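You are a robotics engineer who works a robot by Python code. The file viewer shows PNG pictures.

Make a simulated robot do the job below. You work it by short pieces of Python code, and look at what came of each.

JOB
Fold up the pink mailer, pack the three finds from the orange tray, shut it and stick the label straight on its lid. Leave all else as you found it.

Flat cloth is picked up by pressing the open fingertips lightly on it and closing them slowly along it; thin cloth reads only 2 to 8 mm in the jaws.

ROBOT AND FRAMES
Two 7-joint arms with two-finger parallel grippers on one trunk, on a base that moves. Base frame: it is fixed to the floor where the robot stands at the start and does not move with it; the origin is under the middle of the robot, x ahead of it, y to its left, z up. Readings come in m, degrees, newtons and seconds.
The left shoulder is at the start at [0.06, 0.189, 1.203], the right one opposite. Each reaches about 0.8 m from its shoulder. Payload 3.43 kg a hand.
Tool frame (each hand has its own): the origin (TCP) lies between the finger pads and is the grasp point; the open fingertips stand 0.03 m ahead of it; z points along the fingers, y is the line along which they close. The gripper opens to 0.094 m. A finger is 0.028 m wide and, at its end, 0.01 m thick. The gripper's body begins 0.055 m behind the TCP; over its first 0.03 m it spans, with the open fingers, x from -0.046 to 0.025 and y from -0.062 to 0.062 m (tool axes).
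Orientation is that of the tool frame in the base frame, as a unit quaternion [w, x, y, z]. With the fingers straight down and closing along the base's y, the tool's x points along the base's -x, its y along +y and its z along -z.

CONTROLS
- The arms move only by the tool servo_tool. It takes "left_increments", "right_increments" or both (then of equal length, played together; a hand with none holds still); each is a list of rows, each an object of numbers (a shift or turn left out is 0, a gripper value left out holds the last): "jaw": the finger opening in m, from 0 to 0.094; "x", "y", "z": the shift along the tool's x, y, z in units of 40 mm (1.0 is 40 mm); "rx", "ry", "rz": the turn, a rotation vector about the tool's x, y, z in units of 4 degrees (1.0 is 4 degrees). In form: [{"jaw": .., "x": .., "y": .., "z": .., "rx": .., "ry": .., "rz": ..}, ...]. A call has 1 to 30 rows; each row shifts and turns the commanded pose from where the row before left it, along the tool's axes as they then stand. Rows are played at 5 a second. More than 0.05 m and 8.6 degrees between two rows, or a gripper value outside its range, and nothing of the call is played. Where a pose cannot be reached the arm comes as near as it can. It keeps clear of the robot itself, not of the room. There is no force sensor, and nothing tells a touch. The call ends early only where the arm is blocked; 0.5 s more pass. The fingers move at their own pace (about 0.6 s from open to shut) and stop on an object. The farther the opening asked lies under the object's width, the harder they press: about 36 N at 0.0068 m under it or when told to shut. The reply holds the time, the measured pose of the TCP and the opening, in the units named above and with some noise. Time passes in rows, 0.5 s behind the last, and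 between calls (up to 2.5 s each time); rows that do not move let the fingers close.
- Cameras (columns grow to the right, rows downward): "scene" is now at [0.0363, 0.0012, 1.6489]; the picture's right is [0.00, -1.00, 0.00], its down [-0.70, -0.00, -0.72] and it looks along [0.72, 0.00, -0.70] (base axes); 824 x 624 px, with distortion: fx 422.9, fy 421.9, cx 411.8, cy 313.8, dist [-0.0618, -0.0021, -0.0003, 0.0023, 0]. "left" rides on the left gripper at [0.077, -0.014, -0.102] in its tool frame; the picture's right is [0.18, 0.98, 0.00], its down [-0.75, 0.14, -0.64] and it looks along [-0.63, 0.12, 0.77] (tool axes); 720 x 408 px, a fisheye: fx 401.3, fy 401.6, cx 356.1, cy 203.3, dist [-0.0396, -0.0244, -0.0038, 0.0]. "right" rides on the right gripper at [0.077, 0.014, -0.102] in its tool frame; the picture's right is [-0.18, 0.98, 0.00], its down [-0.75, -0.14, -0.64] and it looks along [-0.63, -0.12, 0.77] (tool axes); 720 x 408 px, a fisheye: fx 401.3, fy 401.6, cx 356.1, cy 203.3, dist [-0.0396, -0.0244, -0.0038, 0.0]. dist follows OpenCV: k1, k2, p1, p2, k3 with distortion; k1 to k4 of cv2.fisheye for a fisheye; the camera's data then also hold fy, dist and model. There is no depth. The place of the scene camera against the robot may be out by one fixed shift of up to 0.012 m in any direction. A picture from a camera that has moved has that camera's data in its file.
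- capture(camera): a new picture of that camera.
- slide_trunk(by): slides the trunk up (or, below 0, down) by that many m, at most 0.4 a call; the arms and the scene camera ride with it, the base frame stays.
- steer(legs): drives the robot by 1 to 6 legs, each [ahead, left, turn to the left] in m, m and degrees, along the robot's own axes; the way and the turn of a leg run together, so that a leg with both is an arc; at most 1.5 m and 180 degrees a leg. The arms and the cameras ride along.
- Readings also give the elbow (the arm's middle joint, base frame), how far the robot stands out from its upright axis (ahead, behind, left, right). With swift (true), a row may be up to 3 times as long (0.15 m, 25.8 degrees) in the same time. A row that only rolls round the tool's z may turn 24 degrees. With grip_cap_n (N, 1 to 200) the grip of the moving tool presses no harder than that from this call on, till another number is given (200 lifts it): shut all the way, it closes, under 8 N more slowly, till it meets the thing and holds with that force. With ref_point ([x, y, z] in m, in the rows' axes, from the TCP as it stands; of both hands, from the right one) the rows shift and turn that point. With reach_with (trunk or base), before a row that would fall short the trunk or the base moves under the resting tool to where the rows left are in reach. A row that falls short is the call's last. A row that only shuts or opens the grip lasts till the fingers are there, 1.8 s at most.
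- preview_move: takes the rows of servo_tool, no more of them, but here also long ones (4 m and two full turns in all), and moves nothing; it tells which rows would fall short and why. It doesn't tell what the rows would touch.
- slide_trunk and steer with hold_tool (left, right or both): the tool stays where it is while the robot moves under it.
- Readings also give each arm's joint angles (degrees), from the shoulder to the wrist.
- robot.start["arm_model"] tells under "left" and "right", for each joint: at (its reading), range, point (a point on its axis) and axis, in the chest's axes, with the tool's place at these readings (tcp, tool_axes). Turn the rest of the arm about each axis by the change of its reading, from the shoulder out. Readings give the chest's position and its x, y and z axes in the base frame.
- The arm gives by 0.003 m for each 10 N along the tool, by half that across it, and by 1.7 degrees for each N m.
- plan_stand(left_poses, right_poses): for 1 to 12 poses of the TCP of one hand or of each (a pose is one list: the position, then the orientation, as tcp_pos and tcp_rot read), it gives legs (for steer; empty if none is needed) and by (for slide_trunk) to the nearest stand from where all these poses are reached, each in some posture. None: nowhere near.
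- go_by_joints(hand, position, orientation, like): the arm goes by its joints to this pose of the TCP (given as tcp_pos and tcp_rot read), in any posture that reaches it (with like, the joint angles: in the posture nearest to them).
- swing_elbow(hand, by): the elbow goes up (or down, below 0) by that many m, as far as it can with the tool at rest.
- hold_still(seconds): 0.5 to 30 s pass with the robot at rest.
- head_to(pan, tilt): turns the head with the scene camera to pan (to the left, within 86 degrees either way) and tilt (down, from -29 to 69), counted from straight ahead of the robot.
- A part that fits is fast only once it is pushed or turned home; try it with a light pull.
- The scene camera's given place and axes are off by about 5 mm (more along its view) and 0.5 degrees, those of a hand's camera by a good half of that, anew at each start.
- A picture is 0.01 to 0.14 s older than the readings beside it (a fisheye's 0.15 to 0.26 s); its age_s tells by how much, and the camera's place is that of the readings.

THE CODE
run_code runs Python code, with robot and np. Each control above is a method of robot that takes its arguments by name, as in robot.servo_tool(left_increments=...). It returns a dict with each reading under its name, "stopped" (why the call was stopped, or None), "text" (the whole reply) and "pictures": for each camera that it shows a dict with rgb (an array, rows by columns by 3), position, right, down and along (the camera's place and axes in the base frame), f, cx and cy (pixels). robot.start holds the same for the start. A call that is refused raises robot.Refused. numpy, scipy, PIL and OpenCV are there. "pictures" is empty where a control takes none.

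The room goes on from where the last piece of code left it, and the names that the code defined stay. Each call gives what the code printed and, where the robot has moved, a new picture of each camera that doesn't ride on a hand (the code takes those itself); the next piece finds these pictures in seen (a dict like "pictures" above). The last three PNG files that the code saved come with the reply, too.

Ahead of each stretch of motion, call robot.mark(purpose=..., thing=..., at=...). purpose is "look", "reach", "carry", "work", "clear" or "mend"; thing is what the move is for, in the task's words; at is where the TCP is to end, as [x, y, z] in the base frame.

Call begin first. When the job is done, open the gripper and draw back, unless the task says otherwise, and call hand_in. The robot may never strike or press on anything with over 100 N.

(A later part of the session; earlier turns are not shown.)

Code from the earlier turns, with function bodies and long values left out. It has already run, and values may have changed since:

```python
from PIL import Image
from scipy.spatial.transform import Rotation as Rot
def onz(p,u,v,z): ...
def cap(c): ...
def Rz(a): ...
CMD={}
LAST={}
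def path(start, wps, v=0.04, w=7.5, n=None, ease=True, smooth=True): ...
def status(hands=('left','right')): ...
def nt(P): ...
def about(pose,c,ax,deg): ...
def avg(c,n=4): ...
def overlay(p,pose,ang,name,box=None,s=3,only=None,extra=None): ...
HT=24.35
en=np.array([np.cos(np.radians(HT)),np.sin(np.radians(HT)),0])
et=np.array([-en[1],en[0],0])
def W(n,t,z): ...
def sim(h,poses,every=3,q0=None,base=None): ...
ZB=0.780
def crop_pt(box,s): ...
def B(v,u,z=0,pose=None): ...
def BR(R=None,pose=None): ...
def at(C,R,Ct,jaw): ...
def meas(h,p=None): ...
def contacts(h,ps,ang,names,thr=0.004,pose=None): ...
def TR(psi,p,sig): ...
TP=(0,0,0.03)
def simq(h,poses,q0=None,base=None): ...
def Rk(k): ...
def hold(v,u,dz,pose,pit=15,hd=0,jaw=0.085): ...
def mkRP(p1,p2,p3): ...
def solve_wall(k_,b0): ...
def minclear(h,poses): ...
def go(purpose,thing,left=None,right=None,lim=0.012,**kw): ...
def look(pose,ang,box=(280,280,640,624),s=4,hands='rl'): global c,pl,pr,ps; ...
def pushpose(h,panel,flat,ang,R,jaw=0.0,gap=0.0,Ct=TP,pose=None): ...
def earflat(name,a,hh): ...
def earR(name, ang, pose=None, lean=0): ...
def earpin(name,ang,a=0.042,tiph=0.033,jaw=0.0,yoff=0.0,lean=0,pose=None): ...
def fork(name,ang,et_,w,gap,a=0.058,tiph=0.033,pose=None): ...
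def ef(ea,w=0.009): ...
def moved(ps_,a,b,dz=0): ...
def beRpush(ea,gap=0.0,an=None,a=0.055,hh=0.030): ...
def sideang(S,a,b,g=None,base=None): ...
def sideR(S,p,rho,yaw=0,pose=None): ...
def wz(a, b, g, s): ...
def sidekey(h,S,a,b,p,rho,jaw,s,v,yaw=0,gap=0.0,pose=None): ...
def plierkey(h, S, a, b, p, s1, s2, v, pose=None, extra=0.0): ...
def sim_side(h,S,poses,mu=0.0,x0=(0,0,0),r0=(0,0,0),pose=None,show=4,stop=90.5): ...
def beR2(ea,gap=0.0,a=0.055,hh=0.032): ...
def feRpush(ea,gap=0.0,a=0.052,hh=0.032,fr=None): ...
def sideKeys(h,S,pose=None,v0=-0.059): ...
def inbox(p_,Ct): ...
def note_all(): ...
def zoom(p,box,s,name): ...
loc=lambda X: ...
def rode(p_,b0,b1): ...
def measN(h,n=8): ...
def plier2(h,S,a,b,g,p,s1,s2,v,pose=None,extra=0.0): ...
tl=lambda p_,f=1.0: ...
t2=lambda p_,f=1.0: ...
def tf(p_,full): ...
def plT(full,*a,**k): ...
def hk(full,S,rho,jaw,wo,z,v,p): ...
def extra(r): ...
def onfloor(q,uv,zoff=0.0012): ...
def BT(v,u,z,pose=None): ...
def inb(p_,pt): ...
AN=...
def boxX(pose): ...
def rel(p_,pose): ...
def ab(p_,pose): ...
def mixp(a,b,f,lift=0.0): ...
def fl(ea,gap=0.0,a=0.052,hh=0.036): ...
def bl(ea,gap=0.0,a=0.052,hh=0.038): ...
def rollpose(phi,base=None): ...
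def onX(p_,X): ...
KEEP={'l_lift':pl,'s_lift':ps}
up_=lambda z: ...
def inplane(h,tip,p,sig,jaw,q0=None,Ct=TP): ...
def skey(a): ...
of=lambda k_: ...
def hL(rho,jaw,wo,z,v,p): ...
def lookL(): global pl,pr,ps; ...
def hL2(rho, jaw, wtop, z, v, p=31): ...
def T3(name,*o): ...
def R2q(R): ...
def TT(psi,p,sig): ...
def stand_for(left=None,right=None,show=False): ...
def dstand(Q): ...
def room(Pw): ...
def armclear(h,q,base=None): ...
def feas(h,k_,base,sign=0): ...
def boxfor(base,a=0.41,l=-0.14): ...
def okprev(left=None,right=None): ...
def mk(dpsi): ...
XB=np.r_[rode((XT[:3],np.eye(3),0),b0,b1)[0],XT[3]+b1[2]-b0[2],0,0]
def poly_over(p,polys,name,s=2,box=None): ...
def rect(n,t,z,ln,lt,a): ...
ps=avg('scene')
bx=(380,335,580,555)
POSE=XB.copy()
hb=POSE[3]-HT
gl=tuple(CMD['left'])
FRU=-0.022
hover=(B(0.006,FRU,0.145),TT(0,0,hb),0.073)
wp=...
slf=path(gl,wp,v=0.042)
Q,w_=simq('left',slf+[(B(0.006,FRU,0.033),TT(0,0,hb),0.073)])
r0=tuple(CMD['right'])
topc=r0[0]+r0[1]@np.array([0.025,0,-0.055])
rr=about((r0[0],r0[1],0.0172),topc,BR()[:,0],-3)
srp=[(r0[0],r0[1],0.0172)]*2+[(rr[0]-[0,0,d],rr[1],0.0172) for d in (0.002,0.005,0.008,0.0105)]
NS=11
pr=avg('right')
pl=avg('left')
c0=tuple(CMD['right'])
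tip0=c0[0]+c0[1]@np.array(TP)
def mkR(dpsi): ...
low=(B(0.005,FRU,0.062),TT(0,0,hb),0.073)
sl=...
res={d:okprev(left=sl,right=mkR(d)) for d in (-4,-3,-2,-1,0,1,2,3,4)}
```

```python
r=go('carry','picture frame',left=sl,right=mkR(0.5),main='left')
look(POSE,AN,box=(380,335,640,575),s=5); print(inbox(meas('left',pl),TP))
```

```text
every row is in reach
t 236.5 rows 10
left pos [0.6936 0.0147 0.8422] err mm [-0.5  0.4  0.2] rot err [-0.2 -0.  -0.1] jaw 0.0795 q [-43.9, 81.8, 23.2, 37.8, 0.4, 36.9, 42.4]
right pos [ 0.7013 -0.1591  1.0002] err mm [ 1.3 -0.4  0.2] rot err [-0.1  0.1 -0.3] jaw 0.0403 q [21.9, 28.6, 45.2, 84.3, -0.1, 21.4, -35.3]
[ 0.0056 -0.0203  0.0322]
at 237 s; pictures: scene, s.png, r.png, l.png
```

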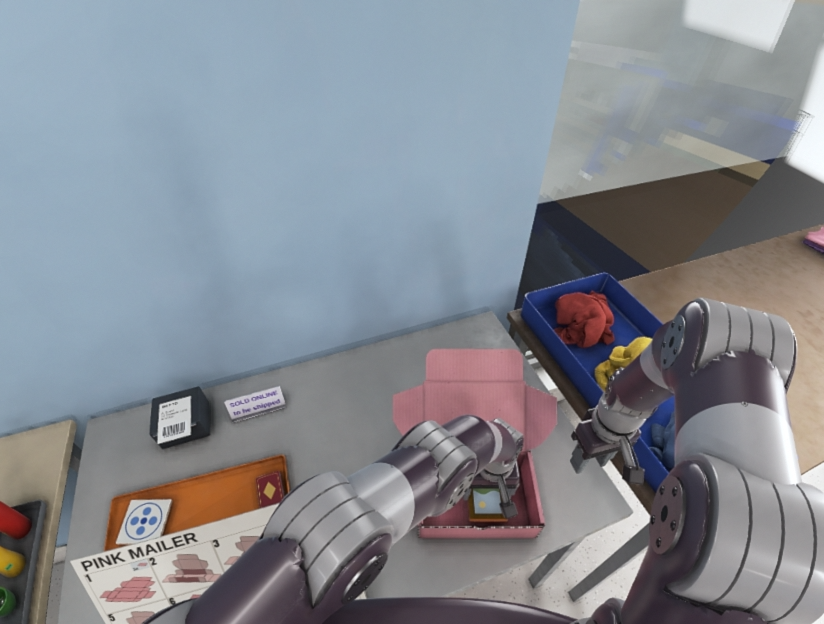

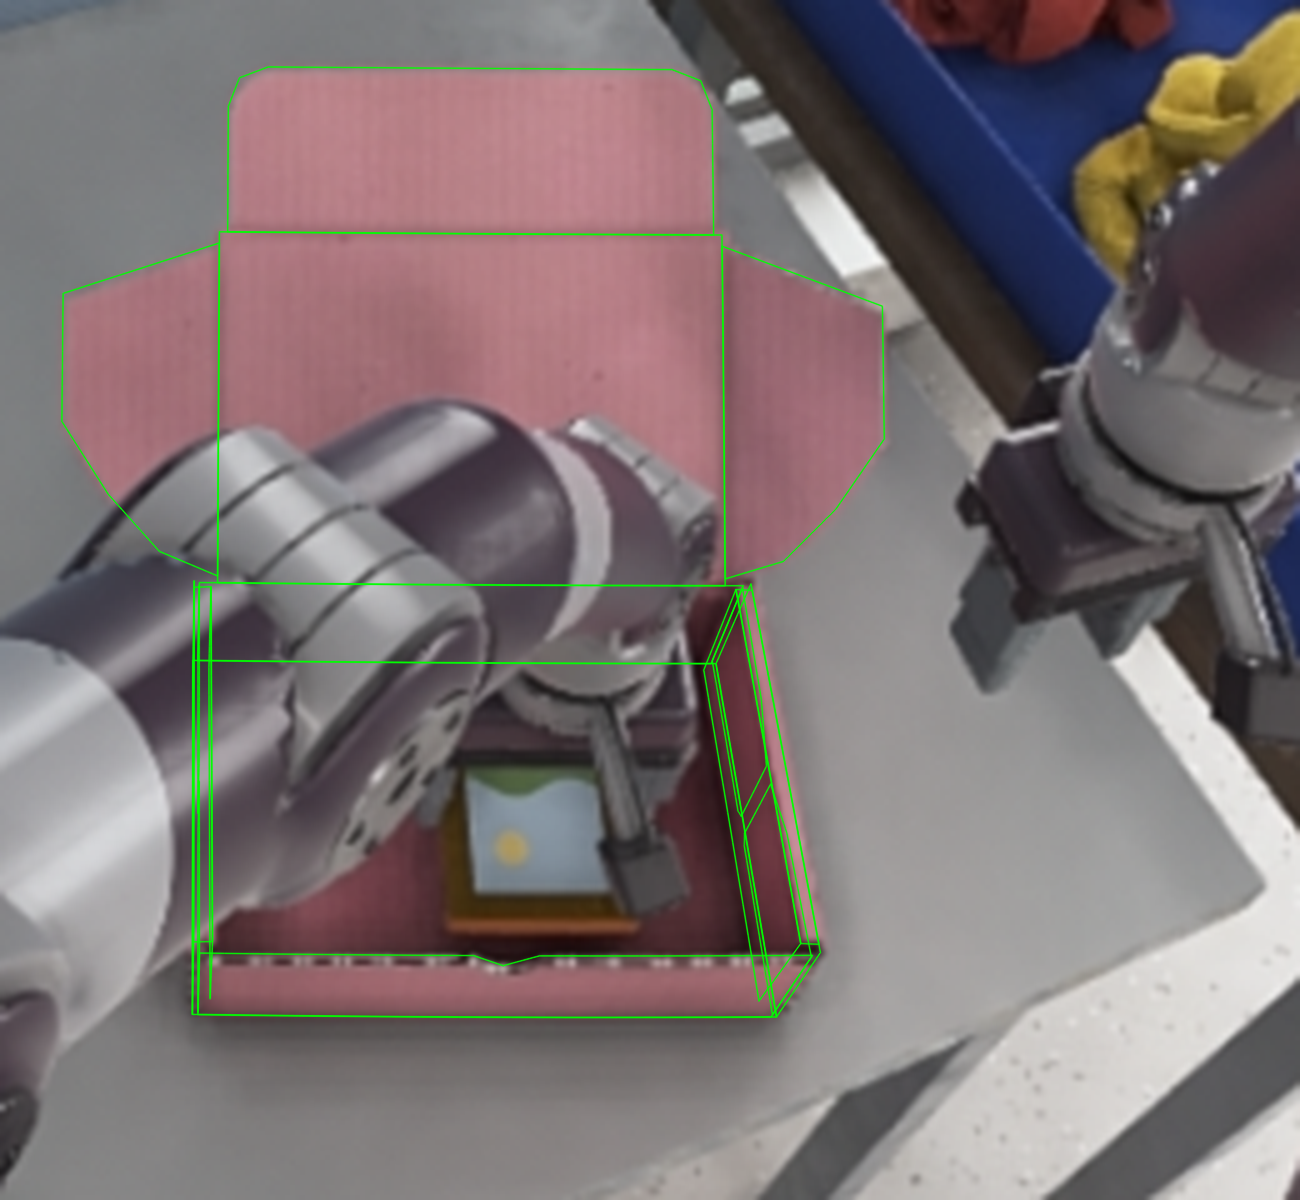

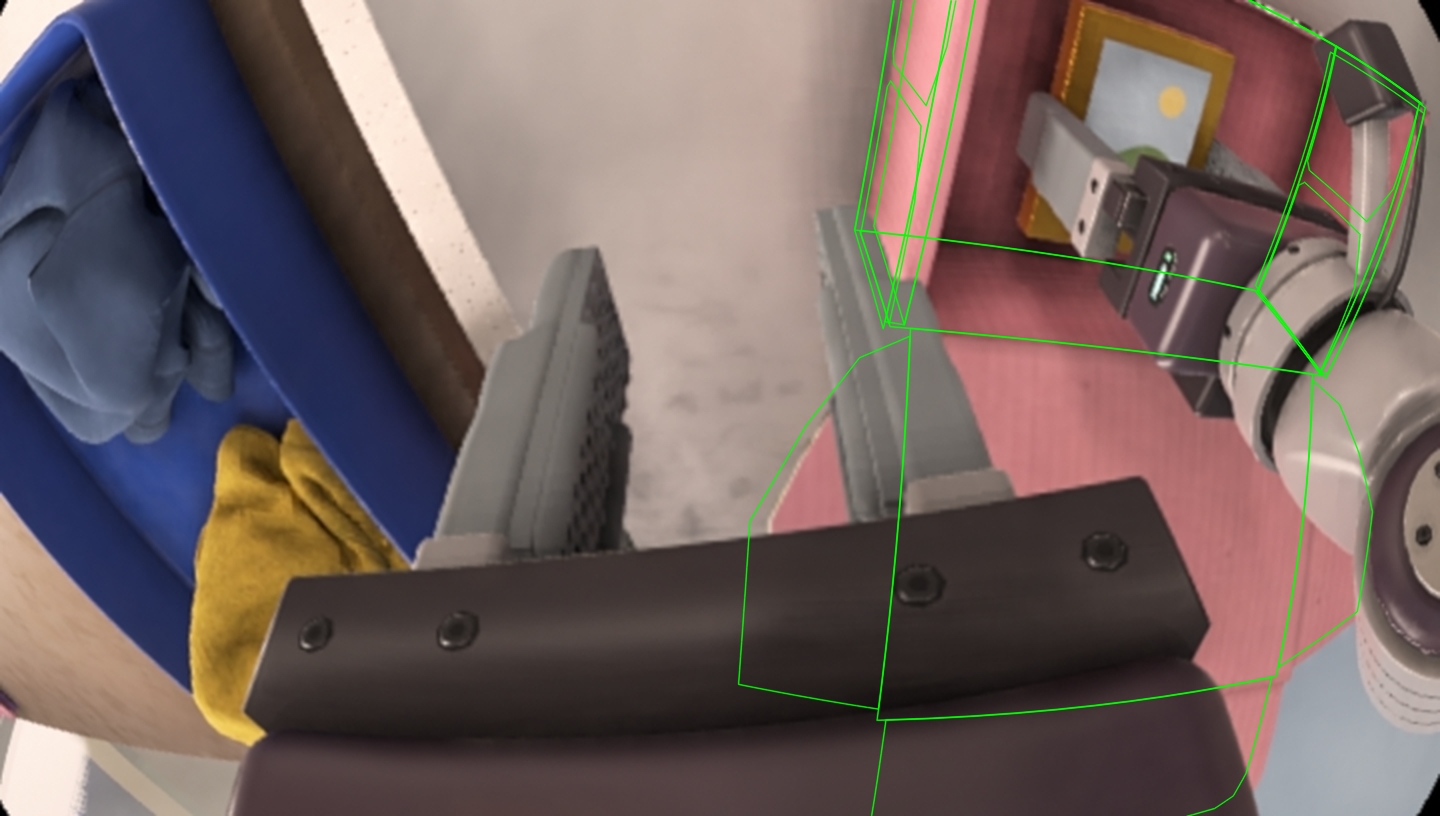

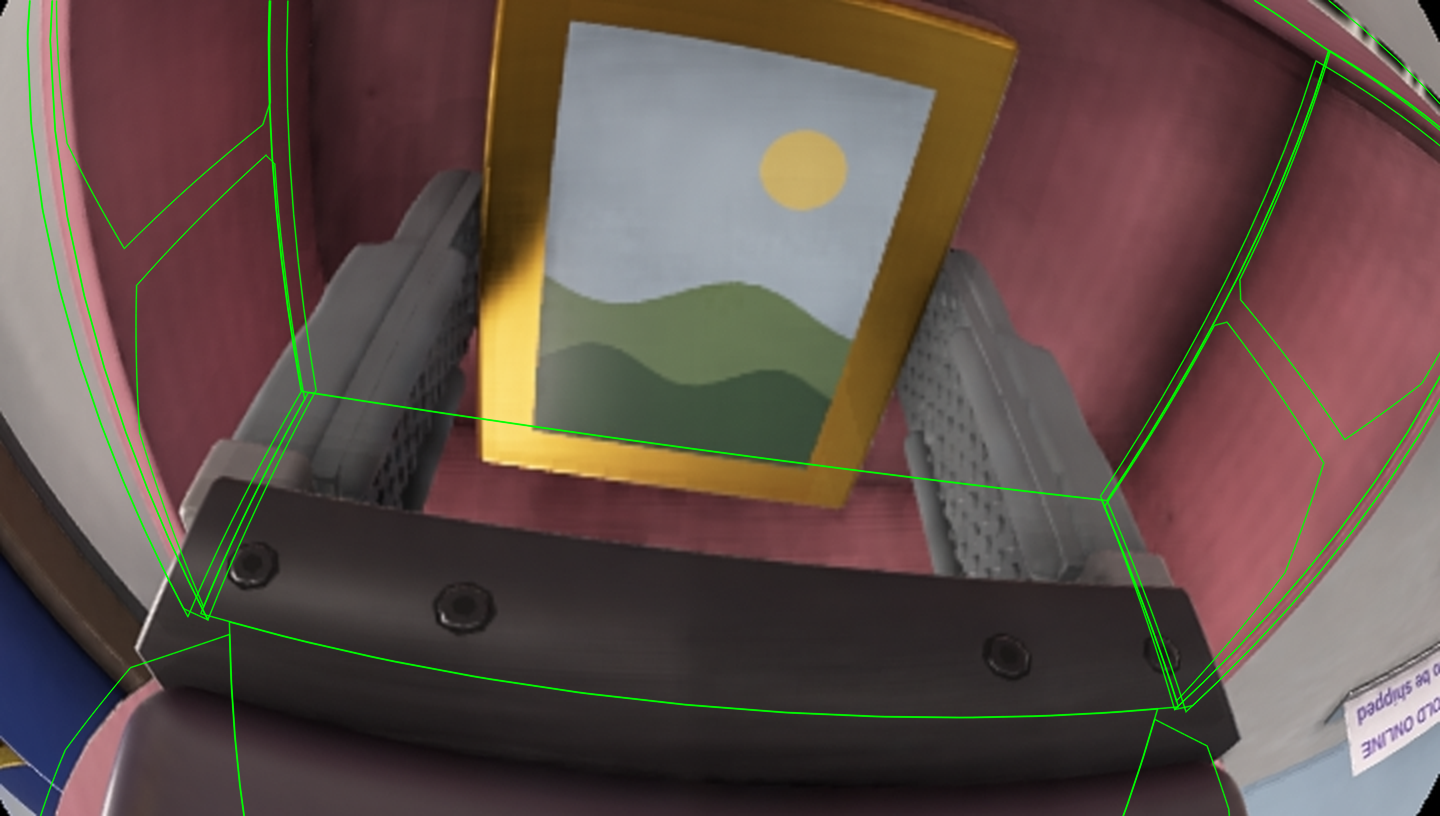

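```python
print(POSE, AN)
status()
```

```text
(0, 0, 0.03) 'tuple' object has no attribute '__name__'
[0.6877 0.0359 0.78   3.7    0.     0.    ] {'front': 89.5, 'back': 90, 'feR': 90, 'beR': 90, 'outR': 89.5, 'topR': 83, 'inR': 97, 'feL': 90, 'beL': 90, 'lid': -50, 'dustR': 30, 'dustL': 0, 'tuck': 0, 'outL': 90, 'topL': 85, 'inL': 95}
left pos [0.6936 0.0147 0.8422] err mm [-0.5  0.4  0.2] rot err [-0.2 -0.  -0.1] jaw 0.0795 q [-43.9, 81.8, 23.2, 37.8, 0.4, 36.9, 42.4]
right pos [ 0.7013 -0.1591  1.0002] err mm [ 1.3 -0.4  0.2] rot err [-0.1  0.1 -0.3] jaw 0.0403 q [21.9, 28.6, 45.2, 84.3, -0.1, 21.4, -35.3]
at 237 s; pictures: none, as the robot has not moved
```

```python
from PIL import Image
ps=avg('scene'); pl=avg('left'); pr=avg('right')
Image.fromarray(ps['rgb']).resize((1648,1248),Image.LANCZOS).save('s.png')
Image.fromarray(pl['rgb']).resize((1440,816),Image.LANCZOS).save('l.png')
Image.fromarray(pr['rgb']).resize((1440,816),Image.LANCZOS).save('r.png')
```

```text
at 237 s; pictures: s.png, l.png, r.png
```

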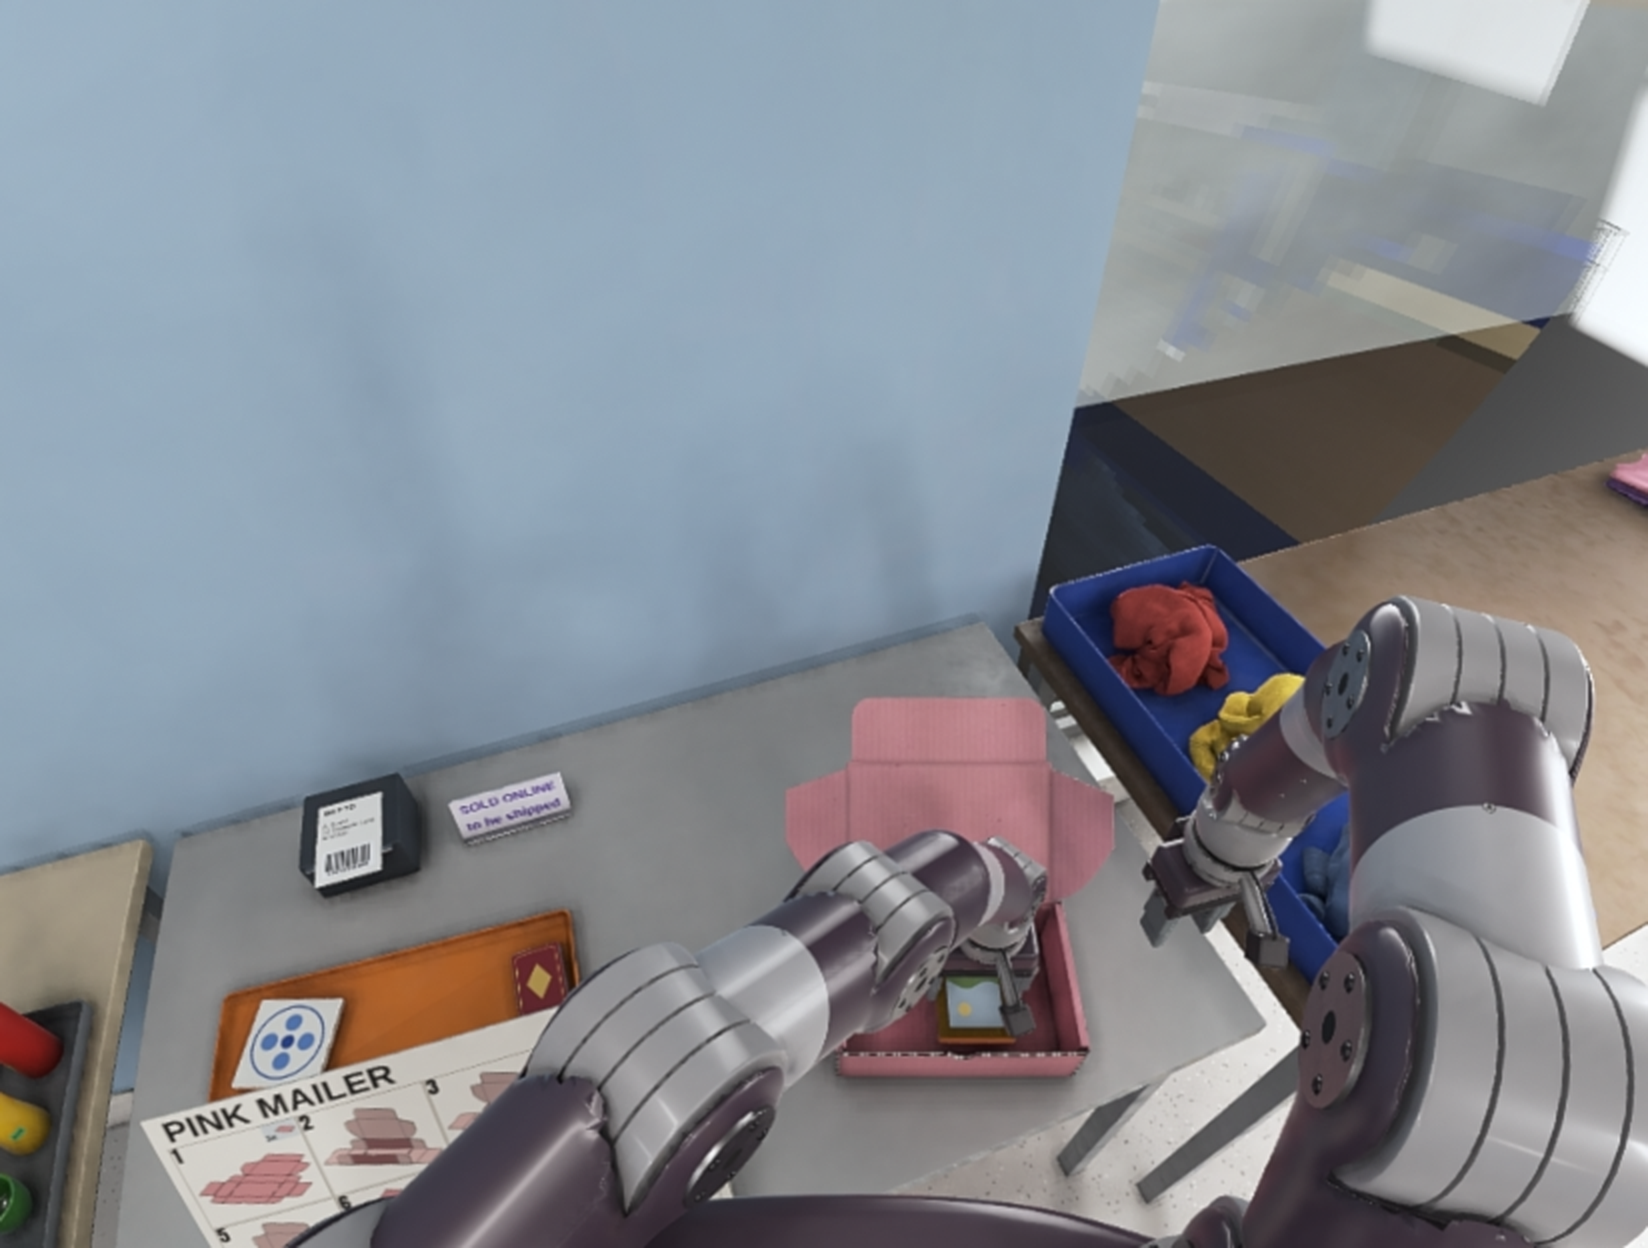

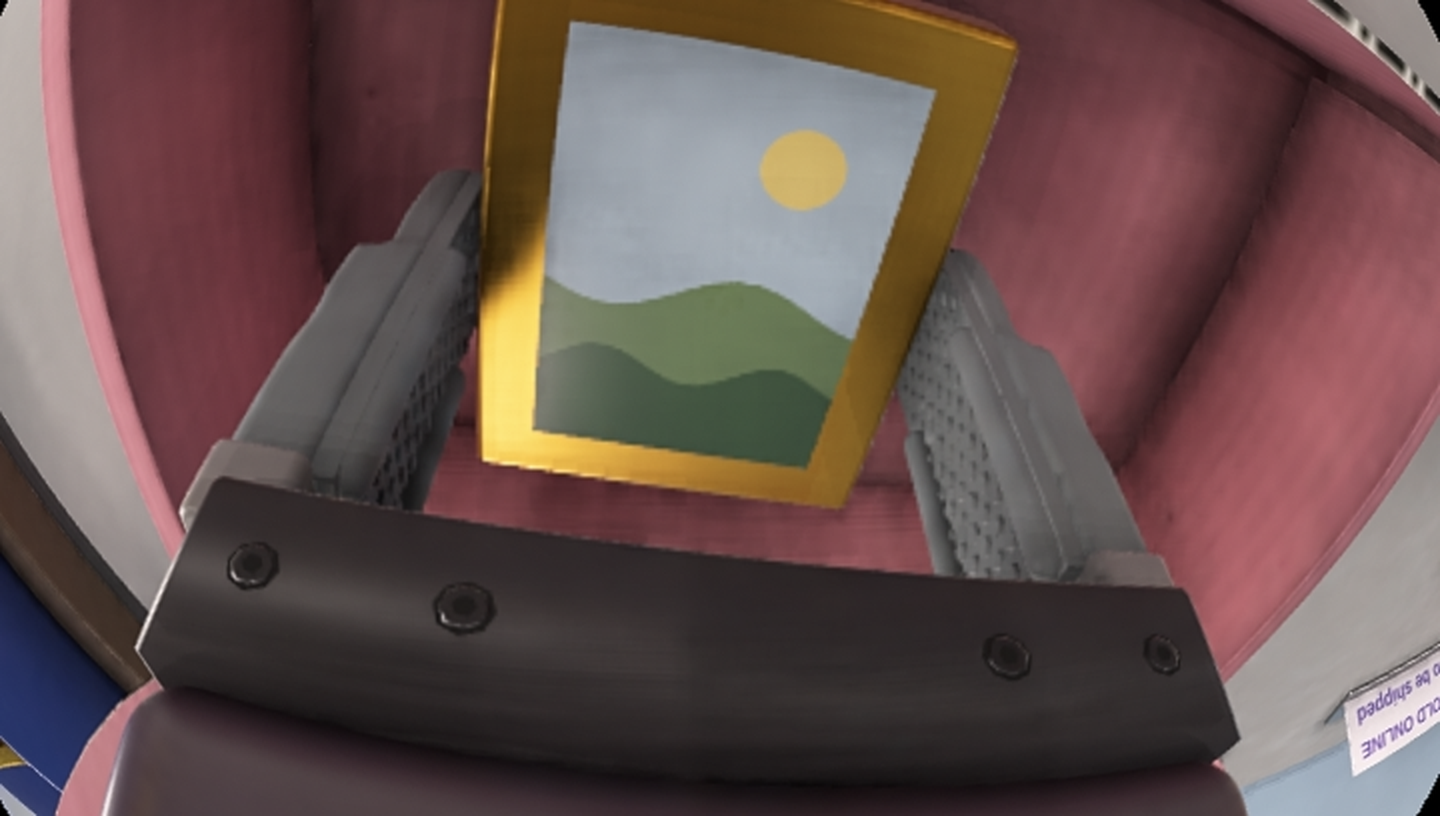

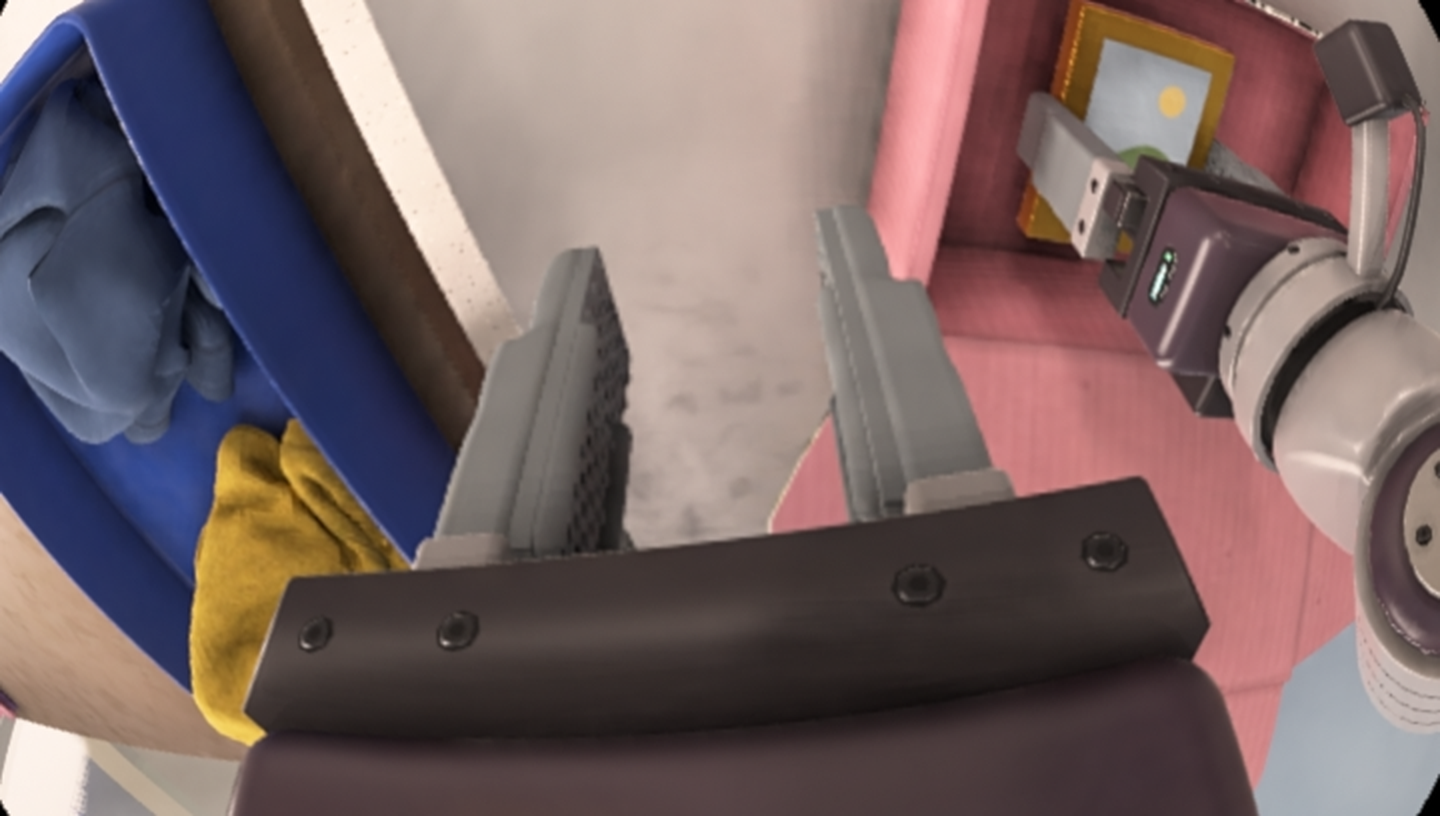

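```python
print(hb, FRU, CMD['left'][0], nt(CMD['left'][0]))
print(LAST.keys())
```

```text
-20.650000000000002 -0.022 [0.6941 0.0143 0.842 ] [ 0.6382 -0.2732  0.842 ]
dict_keys(['stopped', 'text', 'clock', 'left_tcp_pos', 'left_tcp_rot', 'left_opening', 'left_joint angles', 'left_elbow', 'right_tcp_pos', 'right_tcp_rot', 'right_opening', 'right_joint angles', 'right_elbow', "left joints allow a turn about the tool's z of", "right joints allow a turn about the tool's z of", 'trunk travel left (down, up)', 'robot x, y, heading', 'stands out', 'chest position', 'chest axes', 'head pan, tilt'])
at 237 s; pictures: none, as the robot has not moved
```

```python
R0=TT(0,0,hb)
dn=path(CMD['left'],[(B(0.005,FRU,0.0335),R0,0.073)],v=0.012,n=3)
dn+= [(dn[-1][0],R0,0.092)]
for psi,p in ((0,0),(0,10),(0,20),(0,30),(-20,10)):
  for sig in (-88.5,91.5):
    Rt=TT(psi,p,sig)
    k=at(W(0.812,0.175,0.7865),Rt,(0,0,0.03),0.094)
    b=LAST['robot x, y, heading']; base=(*nt([b[0],b[1],0])[:2],LAST['chest position'][2],b[2])
    print(psi,p,sig,np.round(Rt[:,0]@np.c_[en,et,[0,0,1]],2),feas('left',k,None,1),feas('left',k,None,-1),{kk:round(v,3) for kk,v in minclear('left',[k]).items() if v<0.05})
print(base, LAST['chest position'],nt(LAST['chest position']))
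```

```text
0 0 -88.5 [-0.03  1.    0.  ] (44, 0.088) None {('table', 'finger'): 0.01}
0 0 91.5 [ 0.03 -1.    0.  ] (44, 0.088) None {('table', 'finger'): 0.01}
0 10 -88.5 [-0.03  1.   -0.  ] (41, 0.055) (59, 0.056) {('table', 'finger'): 0.001, ('sheet', 'finger'): 0.039, ('sheet', 'body'): 0.042}
0 10 91.5 [ 0.03 -1.    0.  ] (41, 0.055) (59, 0.056) {('table', 'finger'): 0.001, ('sheet', 'finger'): 0.039, ('sheet', 'body'): 0.041}
0 20 -88.5 [-0.02  1.   -0.01] None (59, 0.015) {('table', 'finger'): -0.009, ('sheet', 'finger'): 0.026, ('sheet', 'body'): 0.008}
0 20 91.5 [ 0.02 -1.    0.01] None (59, 0.015) {('table', 'finger'): -0.009, ('sheet', 'finger'): 0.026, ('sheet', 'body'): 0.008}
0 30 -88.5 [-0.02  1.   -0.01] None (59, -0.024) {('table', 'finger'): -0.014, ('sheet', 'finger'): 0.015, ('sheet', 'body'): -0.022}
0 30 91.5 [ 0.02 -1.    0.01] None (59, -0.024) {('table', 'finger'): -0.014, ('sheet', 'finger'): 0.015, ('sheet', 'body'): -0.022}
-20 10 -88.5 [-0.02  1.   -0.06] (35, 0.055) (59, 0.058) {('table', 'finger'): 0.001, ('sheet', 'finger'): 0.04, ('sheet', 'body'): 0.043}
-20 10 91.5 [ 0.02 -1.    0.06] (51, 0.058) (47, 0.058) {('table', 'finger'): 0.001, ('sheet', 'finger'): 0.04, ('sheet', 'body'): 0.042}
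(np.float64(0.29571985342797735), np.float64(0.015555651337555928), 1.2941, 5.3) [0.269, 0.1331, 1.2941] [0.2999 0.0103 1.2941]
at 237 s; pictures: none, as the robot has not moved
```

```python
R0=TT(0,0,hb)
dn=path(CMD['left'],[(B(0.005,FRU,0.0335),R0,0.073)],v=0.012,n=3)
print([np.round(nt(x[0]),4) for x in dn])
RT=TT(0,0,-88.5)
s0=(dn[-1][0],R0,0.092)
up=path(s0,[(B(0.005,FRU,0.09),R0,0.092),(B(0.0,0.0,0.15),TT(0,0,hb-3),0.093),(W(0.765,-0.06,0.945),TT(0,0,-50),0.094),(W(0.815,0.07,0.93),TT(0,0,-75),0.094),(W(0.812,0.175,0.875),RT,0.094)],v=0.042)
Q,wst=simq('left',dn+up); print(wst,len(up))
for i in range(0,len(Q),2):
    x=(dn+up)[i]
    print(np.round(nt(x[0]),3),np.round(Q[i]),round(armclear('left',Q[i])['sheet'],3),{k:round(v,3) for k,v in minclear('left',[x]).items() if v<0.04},contacts('left',x,AN,['lid','dustL','dustR','tuck','outL','front','back'],0.015))
print(okprev(left=dn+up))
```

```text
[array([ 0.6382, -0.2732,  0.8342]), array([ 0.6382, -0.2732,  0.8199]), array([ 0.6382, -0.2732,  0.8135])]
0.09355670036662482 16
[ 0.638 -0.273  0.834] [-44.  85.  22.  36.   0.  38.  43.] 0.179 {('table', 'finger'): 0.028} {}
[ 0.638 -0.273  0.814] [-44.  91.  19.  32.   0.  39.  43.] 0.16 {('table', 'finger'): 0.007} {}
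[ 0.638 -0.273  0.876] [-44.  74.  26.  43.   0.  37.  42.] 0.214 {} {}
[ 0.648 -0.239  0.933] [-41.  57.  34.  56.   0.  33.  34.] 0.215 {} {}
[ 0.69  -0.178  0.941] [-32.  50.  39.  63.   0.  29.  16.] 0.159 {} {}
[ 0.743 -0.1    0.945] [-20.  46.  41.  67.   0.  26.  -6.] 0.109 {} {}
[ 0.78  -0.025  0.944] [ -9.  44.  43.  69.   0.  24. -29.] 0.091 {('sheet', 'body'): 0.036} {}
[0.809 0.052 0.934] [  3.  45.  43.  68.   0.  23. -55.] 0.106 {} {}
[0.82  0.123 0.909] [ 13.  50.  44.  66.   0.  21. -76.] 0.112 {} {}
[0.812 0.175 0.875] [ 20.  55.  45.  63.   0.  17. -90.] 0.097 {} {}
True
at 237 s; pictures: scene
```

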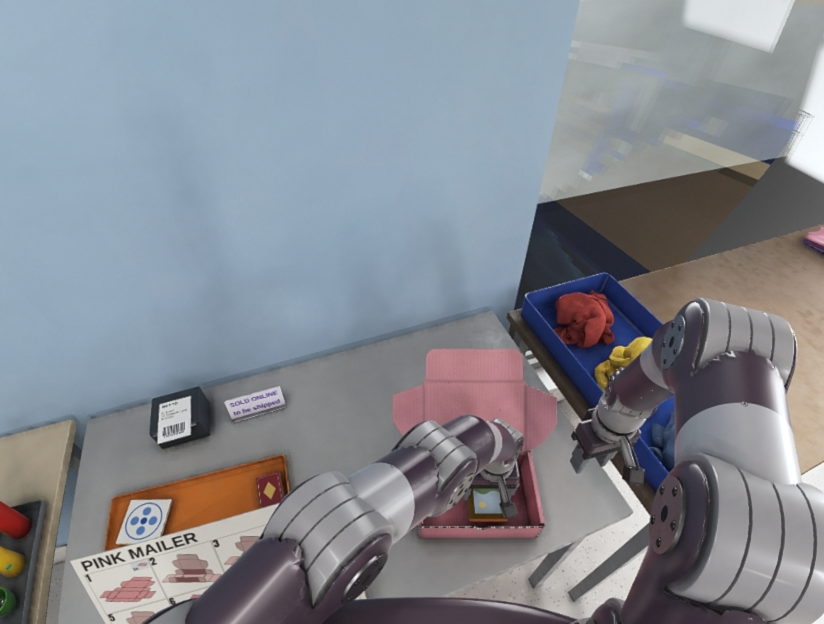

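```python
r=go('carry','picture frame (a find)',left=dn+[(dn[-1][0],R0,0.073)],lim=0.005)
if r and not r['stopped']:
    r=go('clear','picture frame (a find)',left=[(dn[-1][0],R0,0.092)]+up[:3],lim=0.005)
    KEEP['frame_set']=cap('left')
    if r and not r['stopped']:
        r=go('reach','red tin (a find)',left=up[3:])
ps=avg('scene'); pl=avg('left'); pr=avg('right')
zoom(ps,(60,330,660,624),3,'s.png')
poly_over(pl,[rect(0.812,0.175,0.798,0.084,0.053,1.5)],'l.png')
Image.fromarray(pr['rgb']).resize((1440,816),Image.LANCZOS).save('r.png')
```

```text
every row is in reach
t 237.4 rows 4
left pos [0.696  0.0167 0.8158] err mm [1.9 2.4 2.3] rot err [-0.2  0.1 -0.1] jaw 0.0795 q [-43.8, 89.4, 19.3, 32.7, 0.5, 38.5, 42.1]
every row is in reach
t 239.5 rows 4
left pos [0.6916 0.0328 0.926 ] err mm [2.8 5.1 4.9] rot err [-0.3  0.1 -0. ] jaw 0.092 q [-42.5, 60.8, 31.0, 52.8, 0.6, 35.3, 38.6]
every row is in reach
t 243.4 rows 13
left pos [0.6702 0.4962 0.8743] err mm [ 2.6  2.  -0.7] rot err [-0.3  0.   0.1] jaw 0.092 q [20.1, 54.2, 46.8, 60.6, 0.8, 18.4, -89.7]
at 243 s; pictures: scene, s.png, l.png, r.png
```

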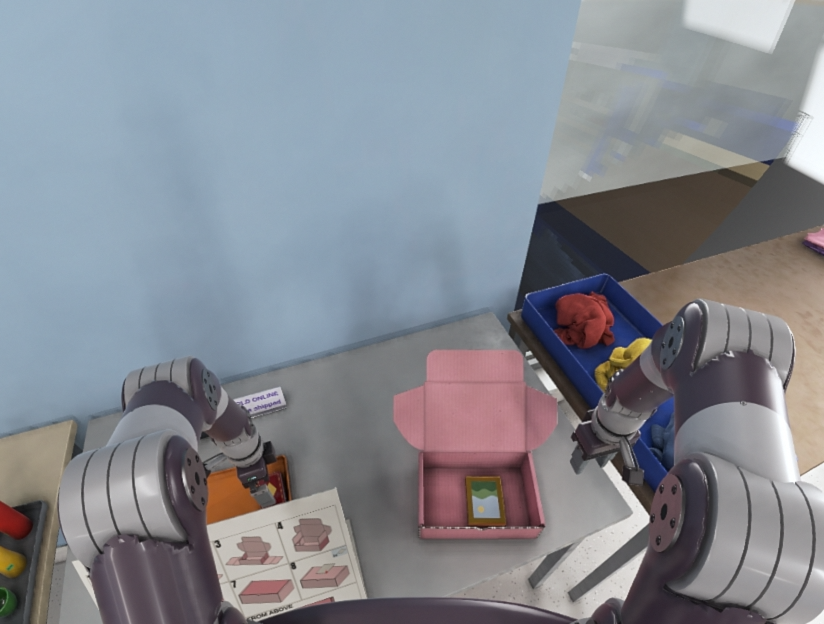

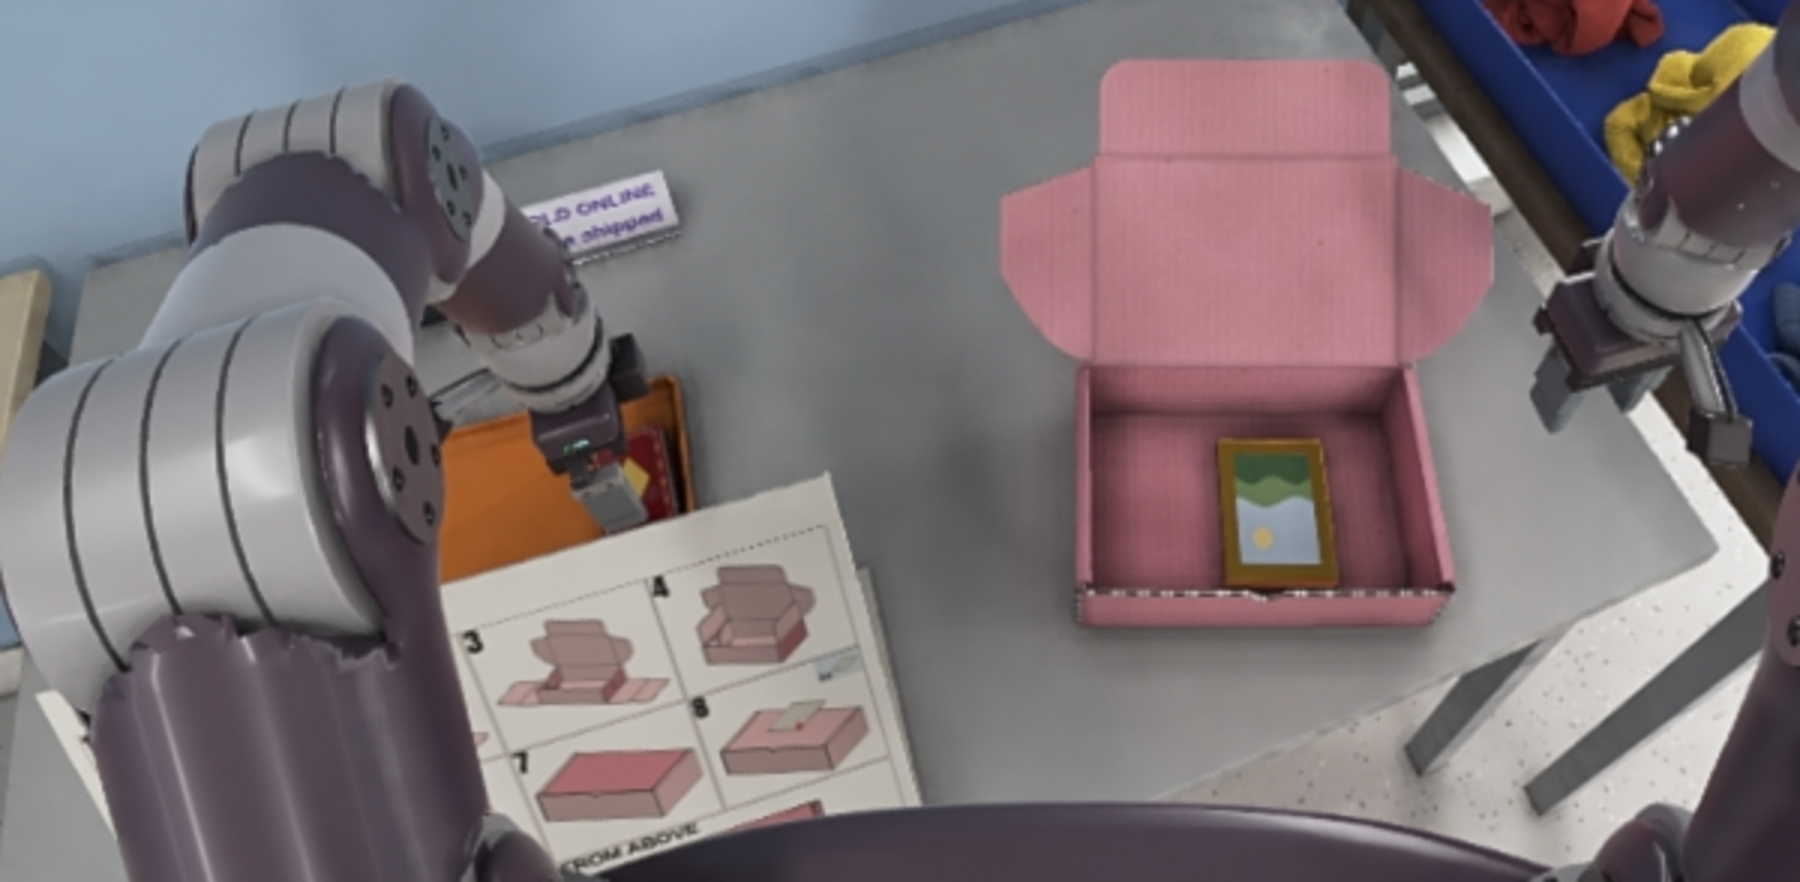

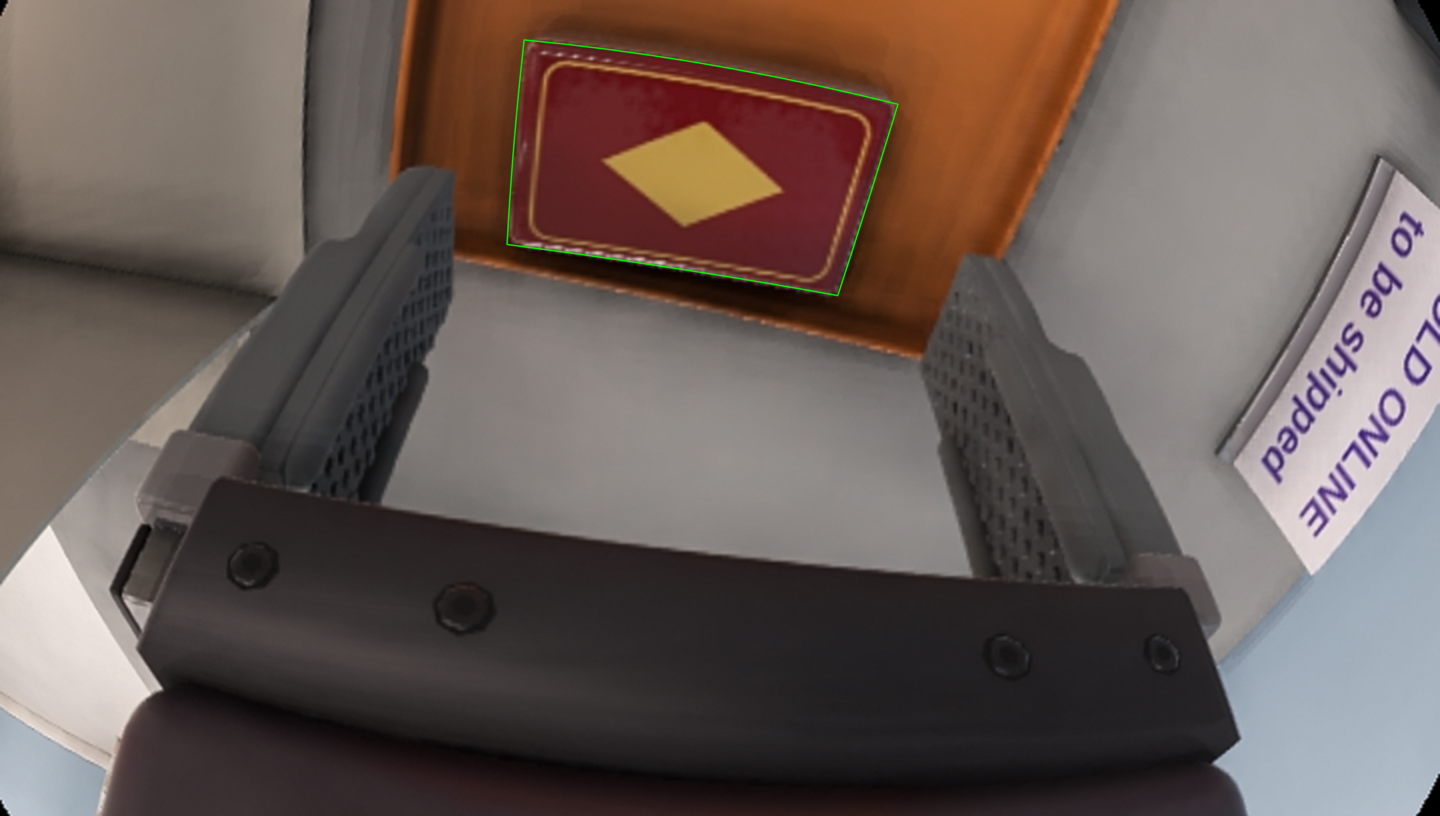

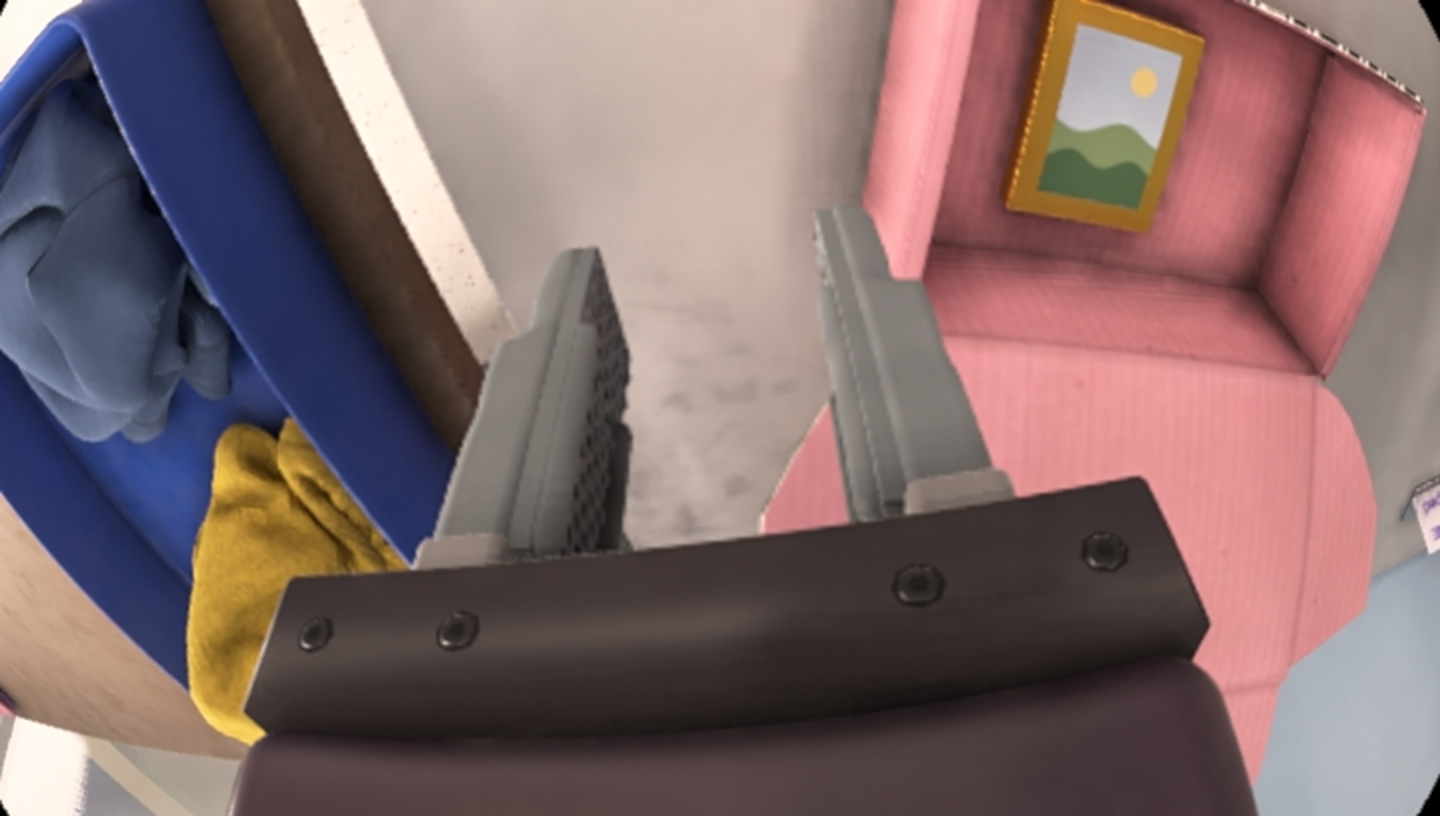

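```python
a=path(CMD['left'],[(W(0.811,0.176,0.836),RT,0.094)],v=0.02,n=3)
r=go('reach','red tin (a find)',left=a,lim=0.005)
pl=avg('left'); print(nt(meas('left')[0]))
m=meas('left')
tips=[np.array([m[0]+m[1]@np.array([x,y*(0.046+dy),0.03]) for x,dy in ((-0.014,0),(0.014,0),(0.014,0.009),(-0.014,0.009))])-np.array([0,0,m[0][2]-0.03-0.798]) for y in (-1,1)]
poly_over(pl,[rect(0.812,0.175,0.798,0.084,0.053,1.5)]+tips,'l.png')
```

```text
every row is in reach
t 244.4 rows 3
left pos [0.6676 0.4962 0.8343] err mm [ 1.3  1.5 -1.7] rot err [-0.3  0.   0.1] jaw 0.092 q [20.4, 62.4, 45.3, 55.2, 0.9, 17.2, -90.2]
[0.8121 0.1772 0.8341]
at 244 s; pictures: scene, l.png
```

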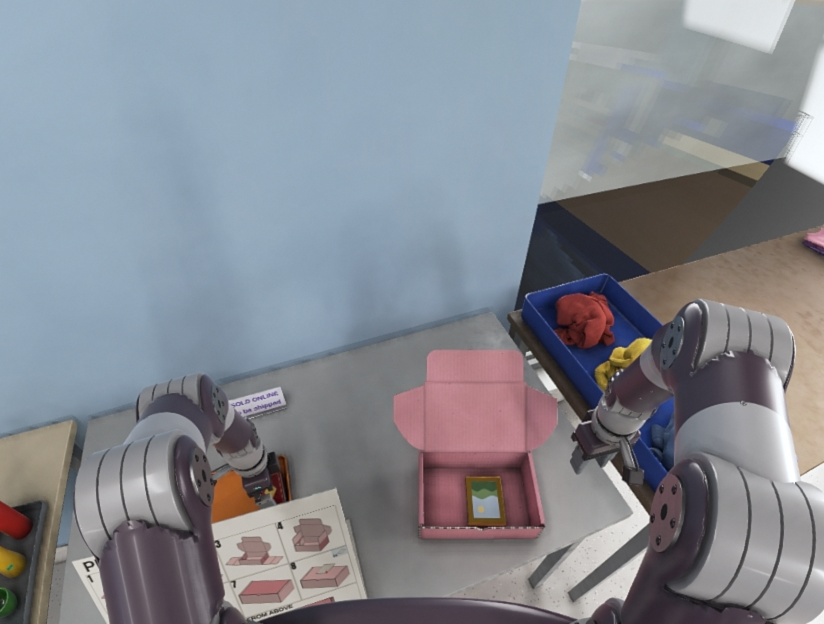

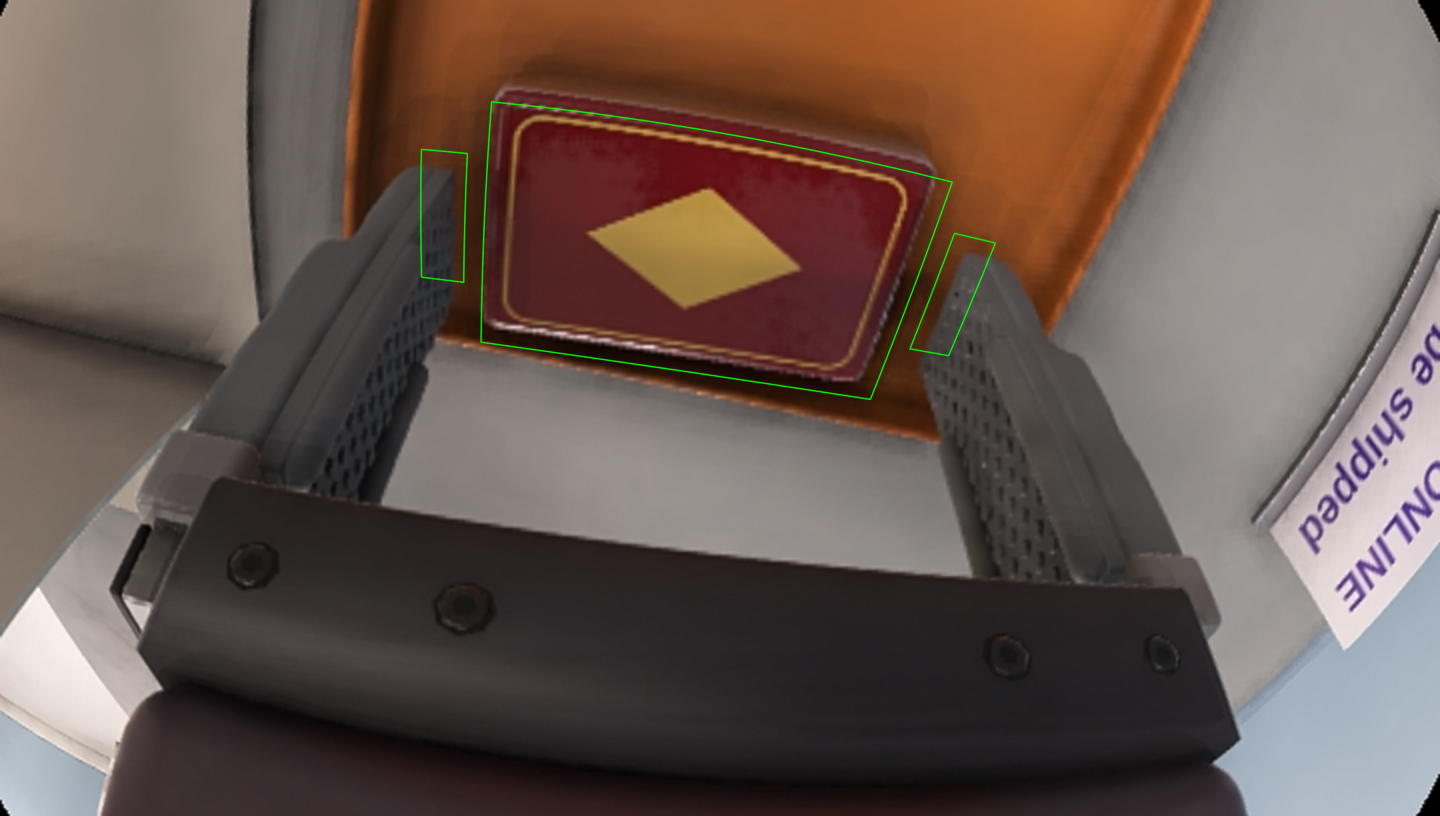

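```python
p1=dict(pl); p1['position']=np.array(pl['position'])+np.array([0.6702,0.4962,0.8743])-np.array([0.6676,0.4962,0.8343])
for nm,a_,b_ in (('l',(603,160),(587,234)),('t',(705,122),(711,188)),('r',(783,190),(801,268)),('b',(686,227),(686,309))):
    T3(nm,(p1,((a_[0]-0.5)/2,(a_[1]-0.5)/2)),(pl,((b_[0]-0.5)/2,(b_[1]-0.5)/2)))
for z in (0.798,0.793,0.789):
    print(z,[np.round(nt(onz(pl,(u-0.5)/2,(v-0.5)/2,z))[:2],4) for u,v in ((495,98),(935,172),(862,383),(486,324))])
```

```text
l [0.7862 0.168  0.7793] [0.0004, 0.0004]
t [0.811  0.1813 0.7721] [0.0001, 0.0001]
r [0.8358 0.167  0.7745] [0.0003, 0.0003]
b [0.812  0.15   0.7746] [0.0004, 0.0004]
0.798 [array([0.7661, 0.2037]), array([0.849 , 0.2065]), array([0.8511, 0.1545]), array([0.7681, 0.1527])]
0.793 [array([0.765 , 0.2018]), array([0.8509, 0.2048]), array([0.8531, 0.1509]), array([0.7671, 0.1491])]
0.789 [array([0.7641, 0.2004]), array([0.8525, 0.2034]), array([0.8547, 0.148 ]), array([0.7662, 0.1461])]
at 244 s; pictures: none, as the robot has not moved
```

```python
pl2=avg('left'); print(np.round(pl['position'],4),np.round(pl2['position'],4), meas('left')[0])
print(list(KEEP.keys()))
poly_over(pl2,[rect(0.812,0.175,0.798,0.084,0.053,1.5),rect(0.8090,0.1765,0.793,0.086,0.053,1.8)],'l.png')
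ps=avg('scene'); zoom(ps,(190,430,330,530),10,'s.png')
```

```text
[0.6205 0.5598 0.9358] [0.6205 0.5598 0.9358] [0.6668 0.4963 0.8341]
['l_lift', 's_lift', 'l_low', 's_low', 'l_park', 's_park', 'l_B', 's_B', 'l_fr', 's_fr', 'l_fr2', 'frame_set']
at 244 s; pictures: l.png, s.png
```

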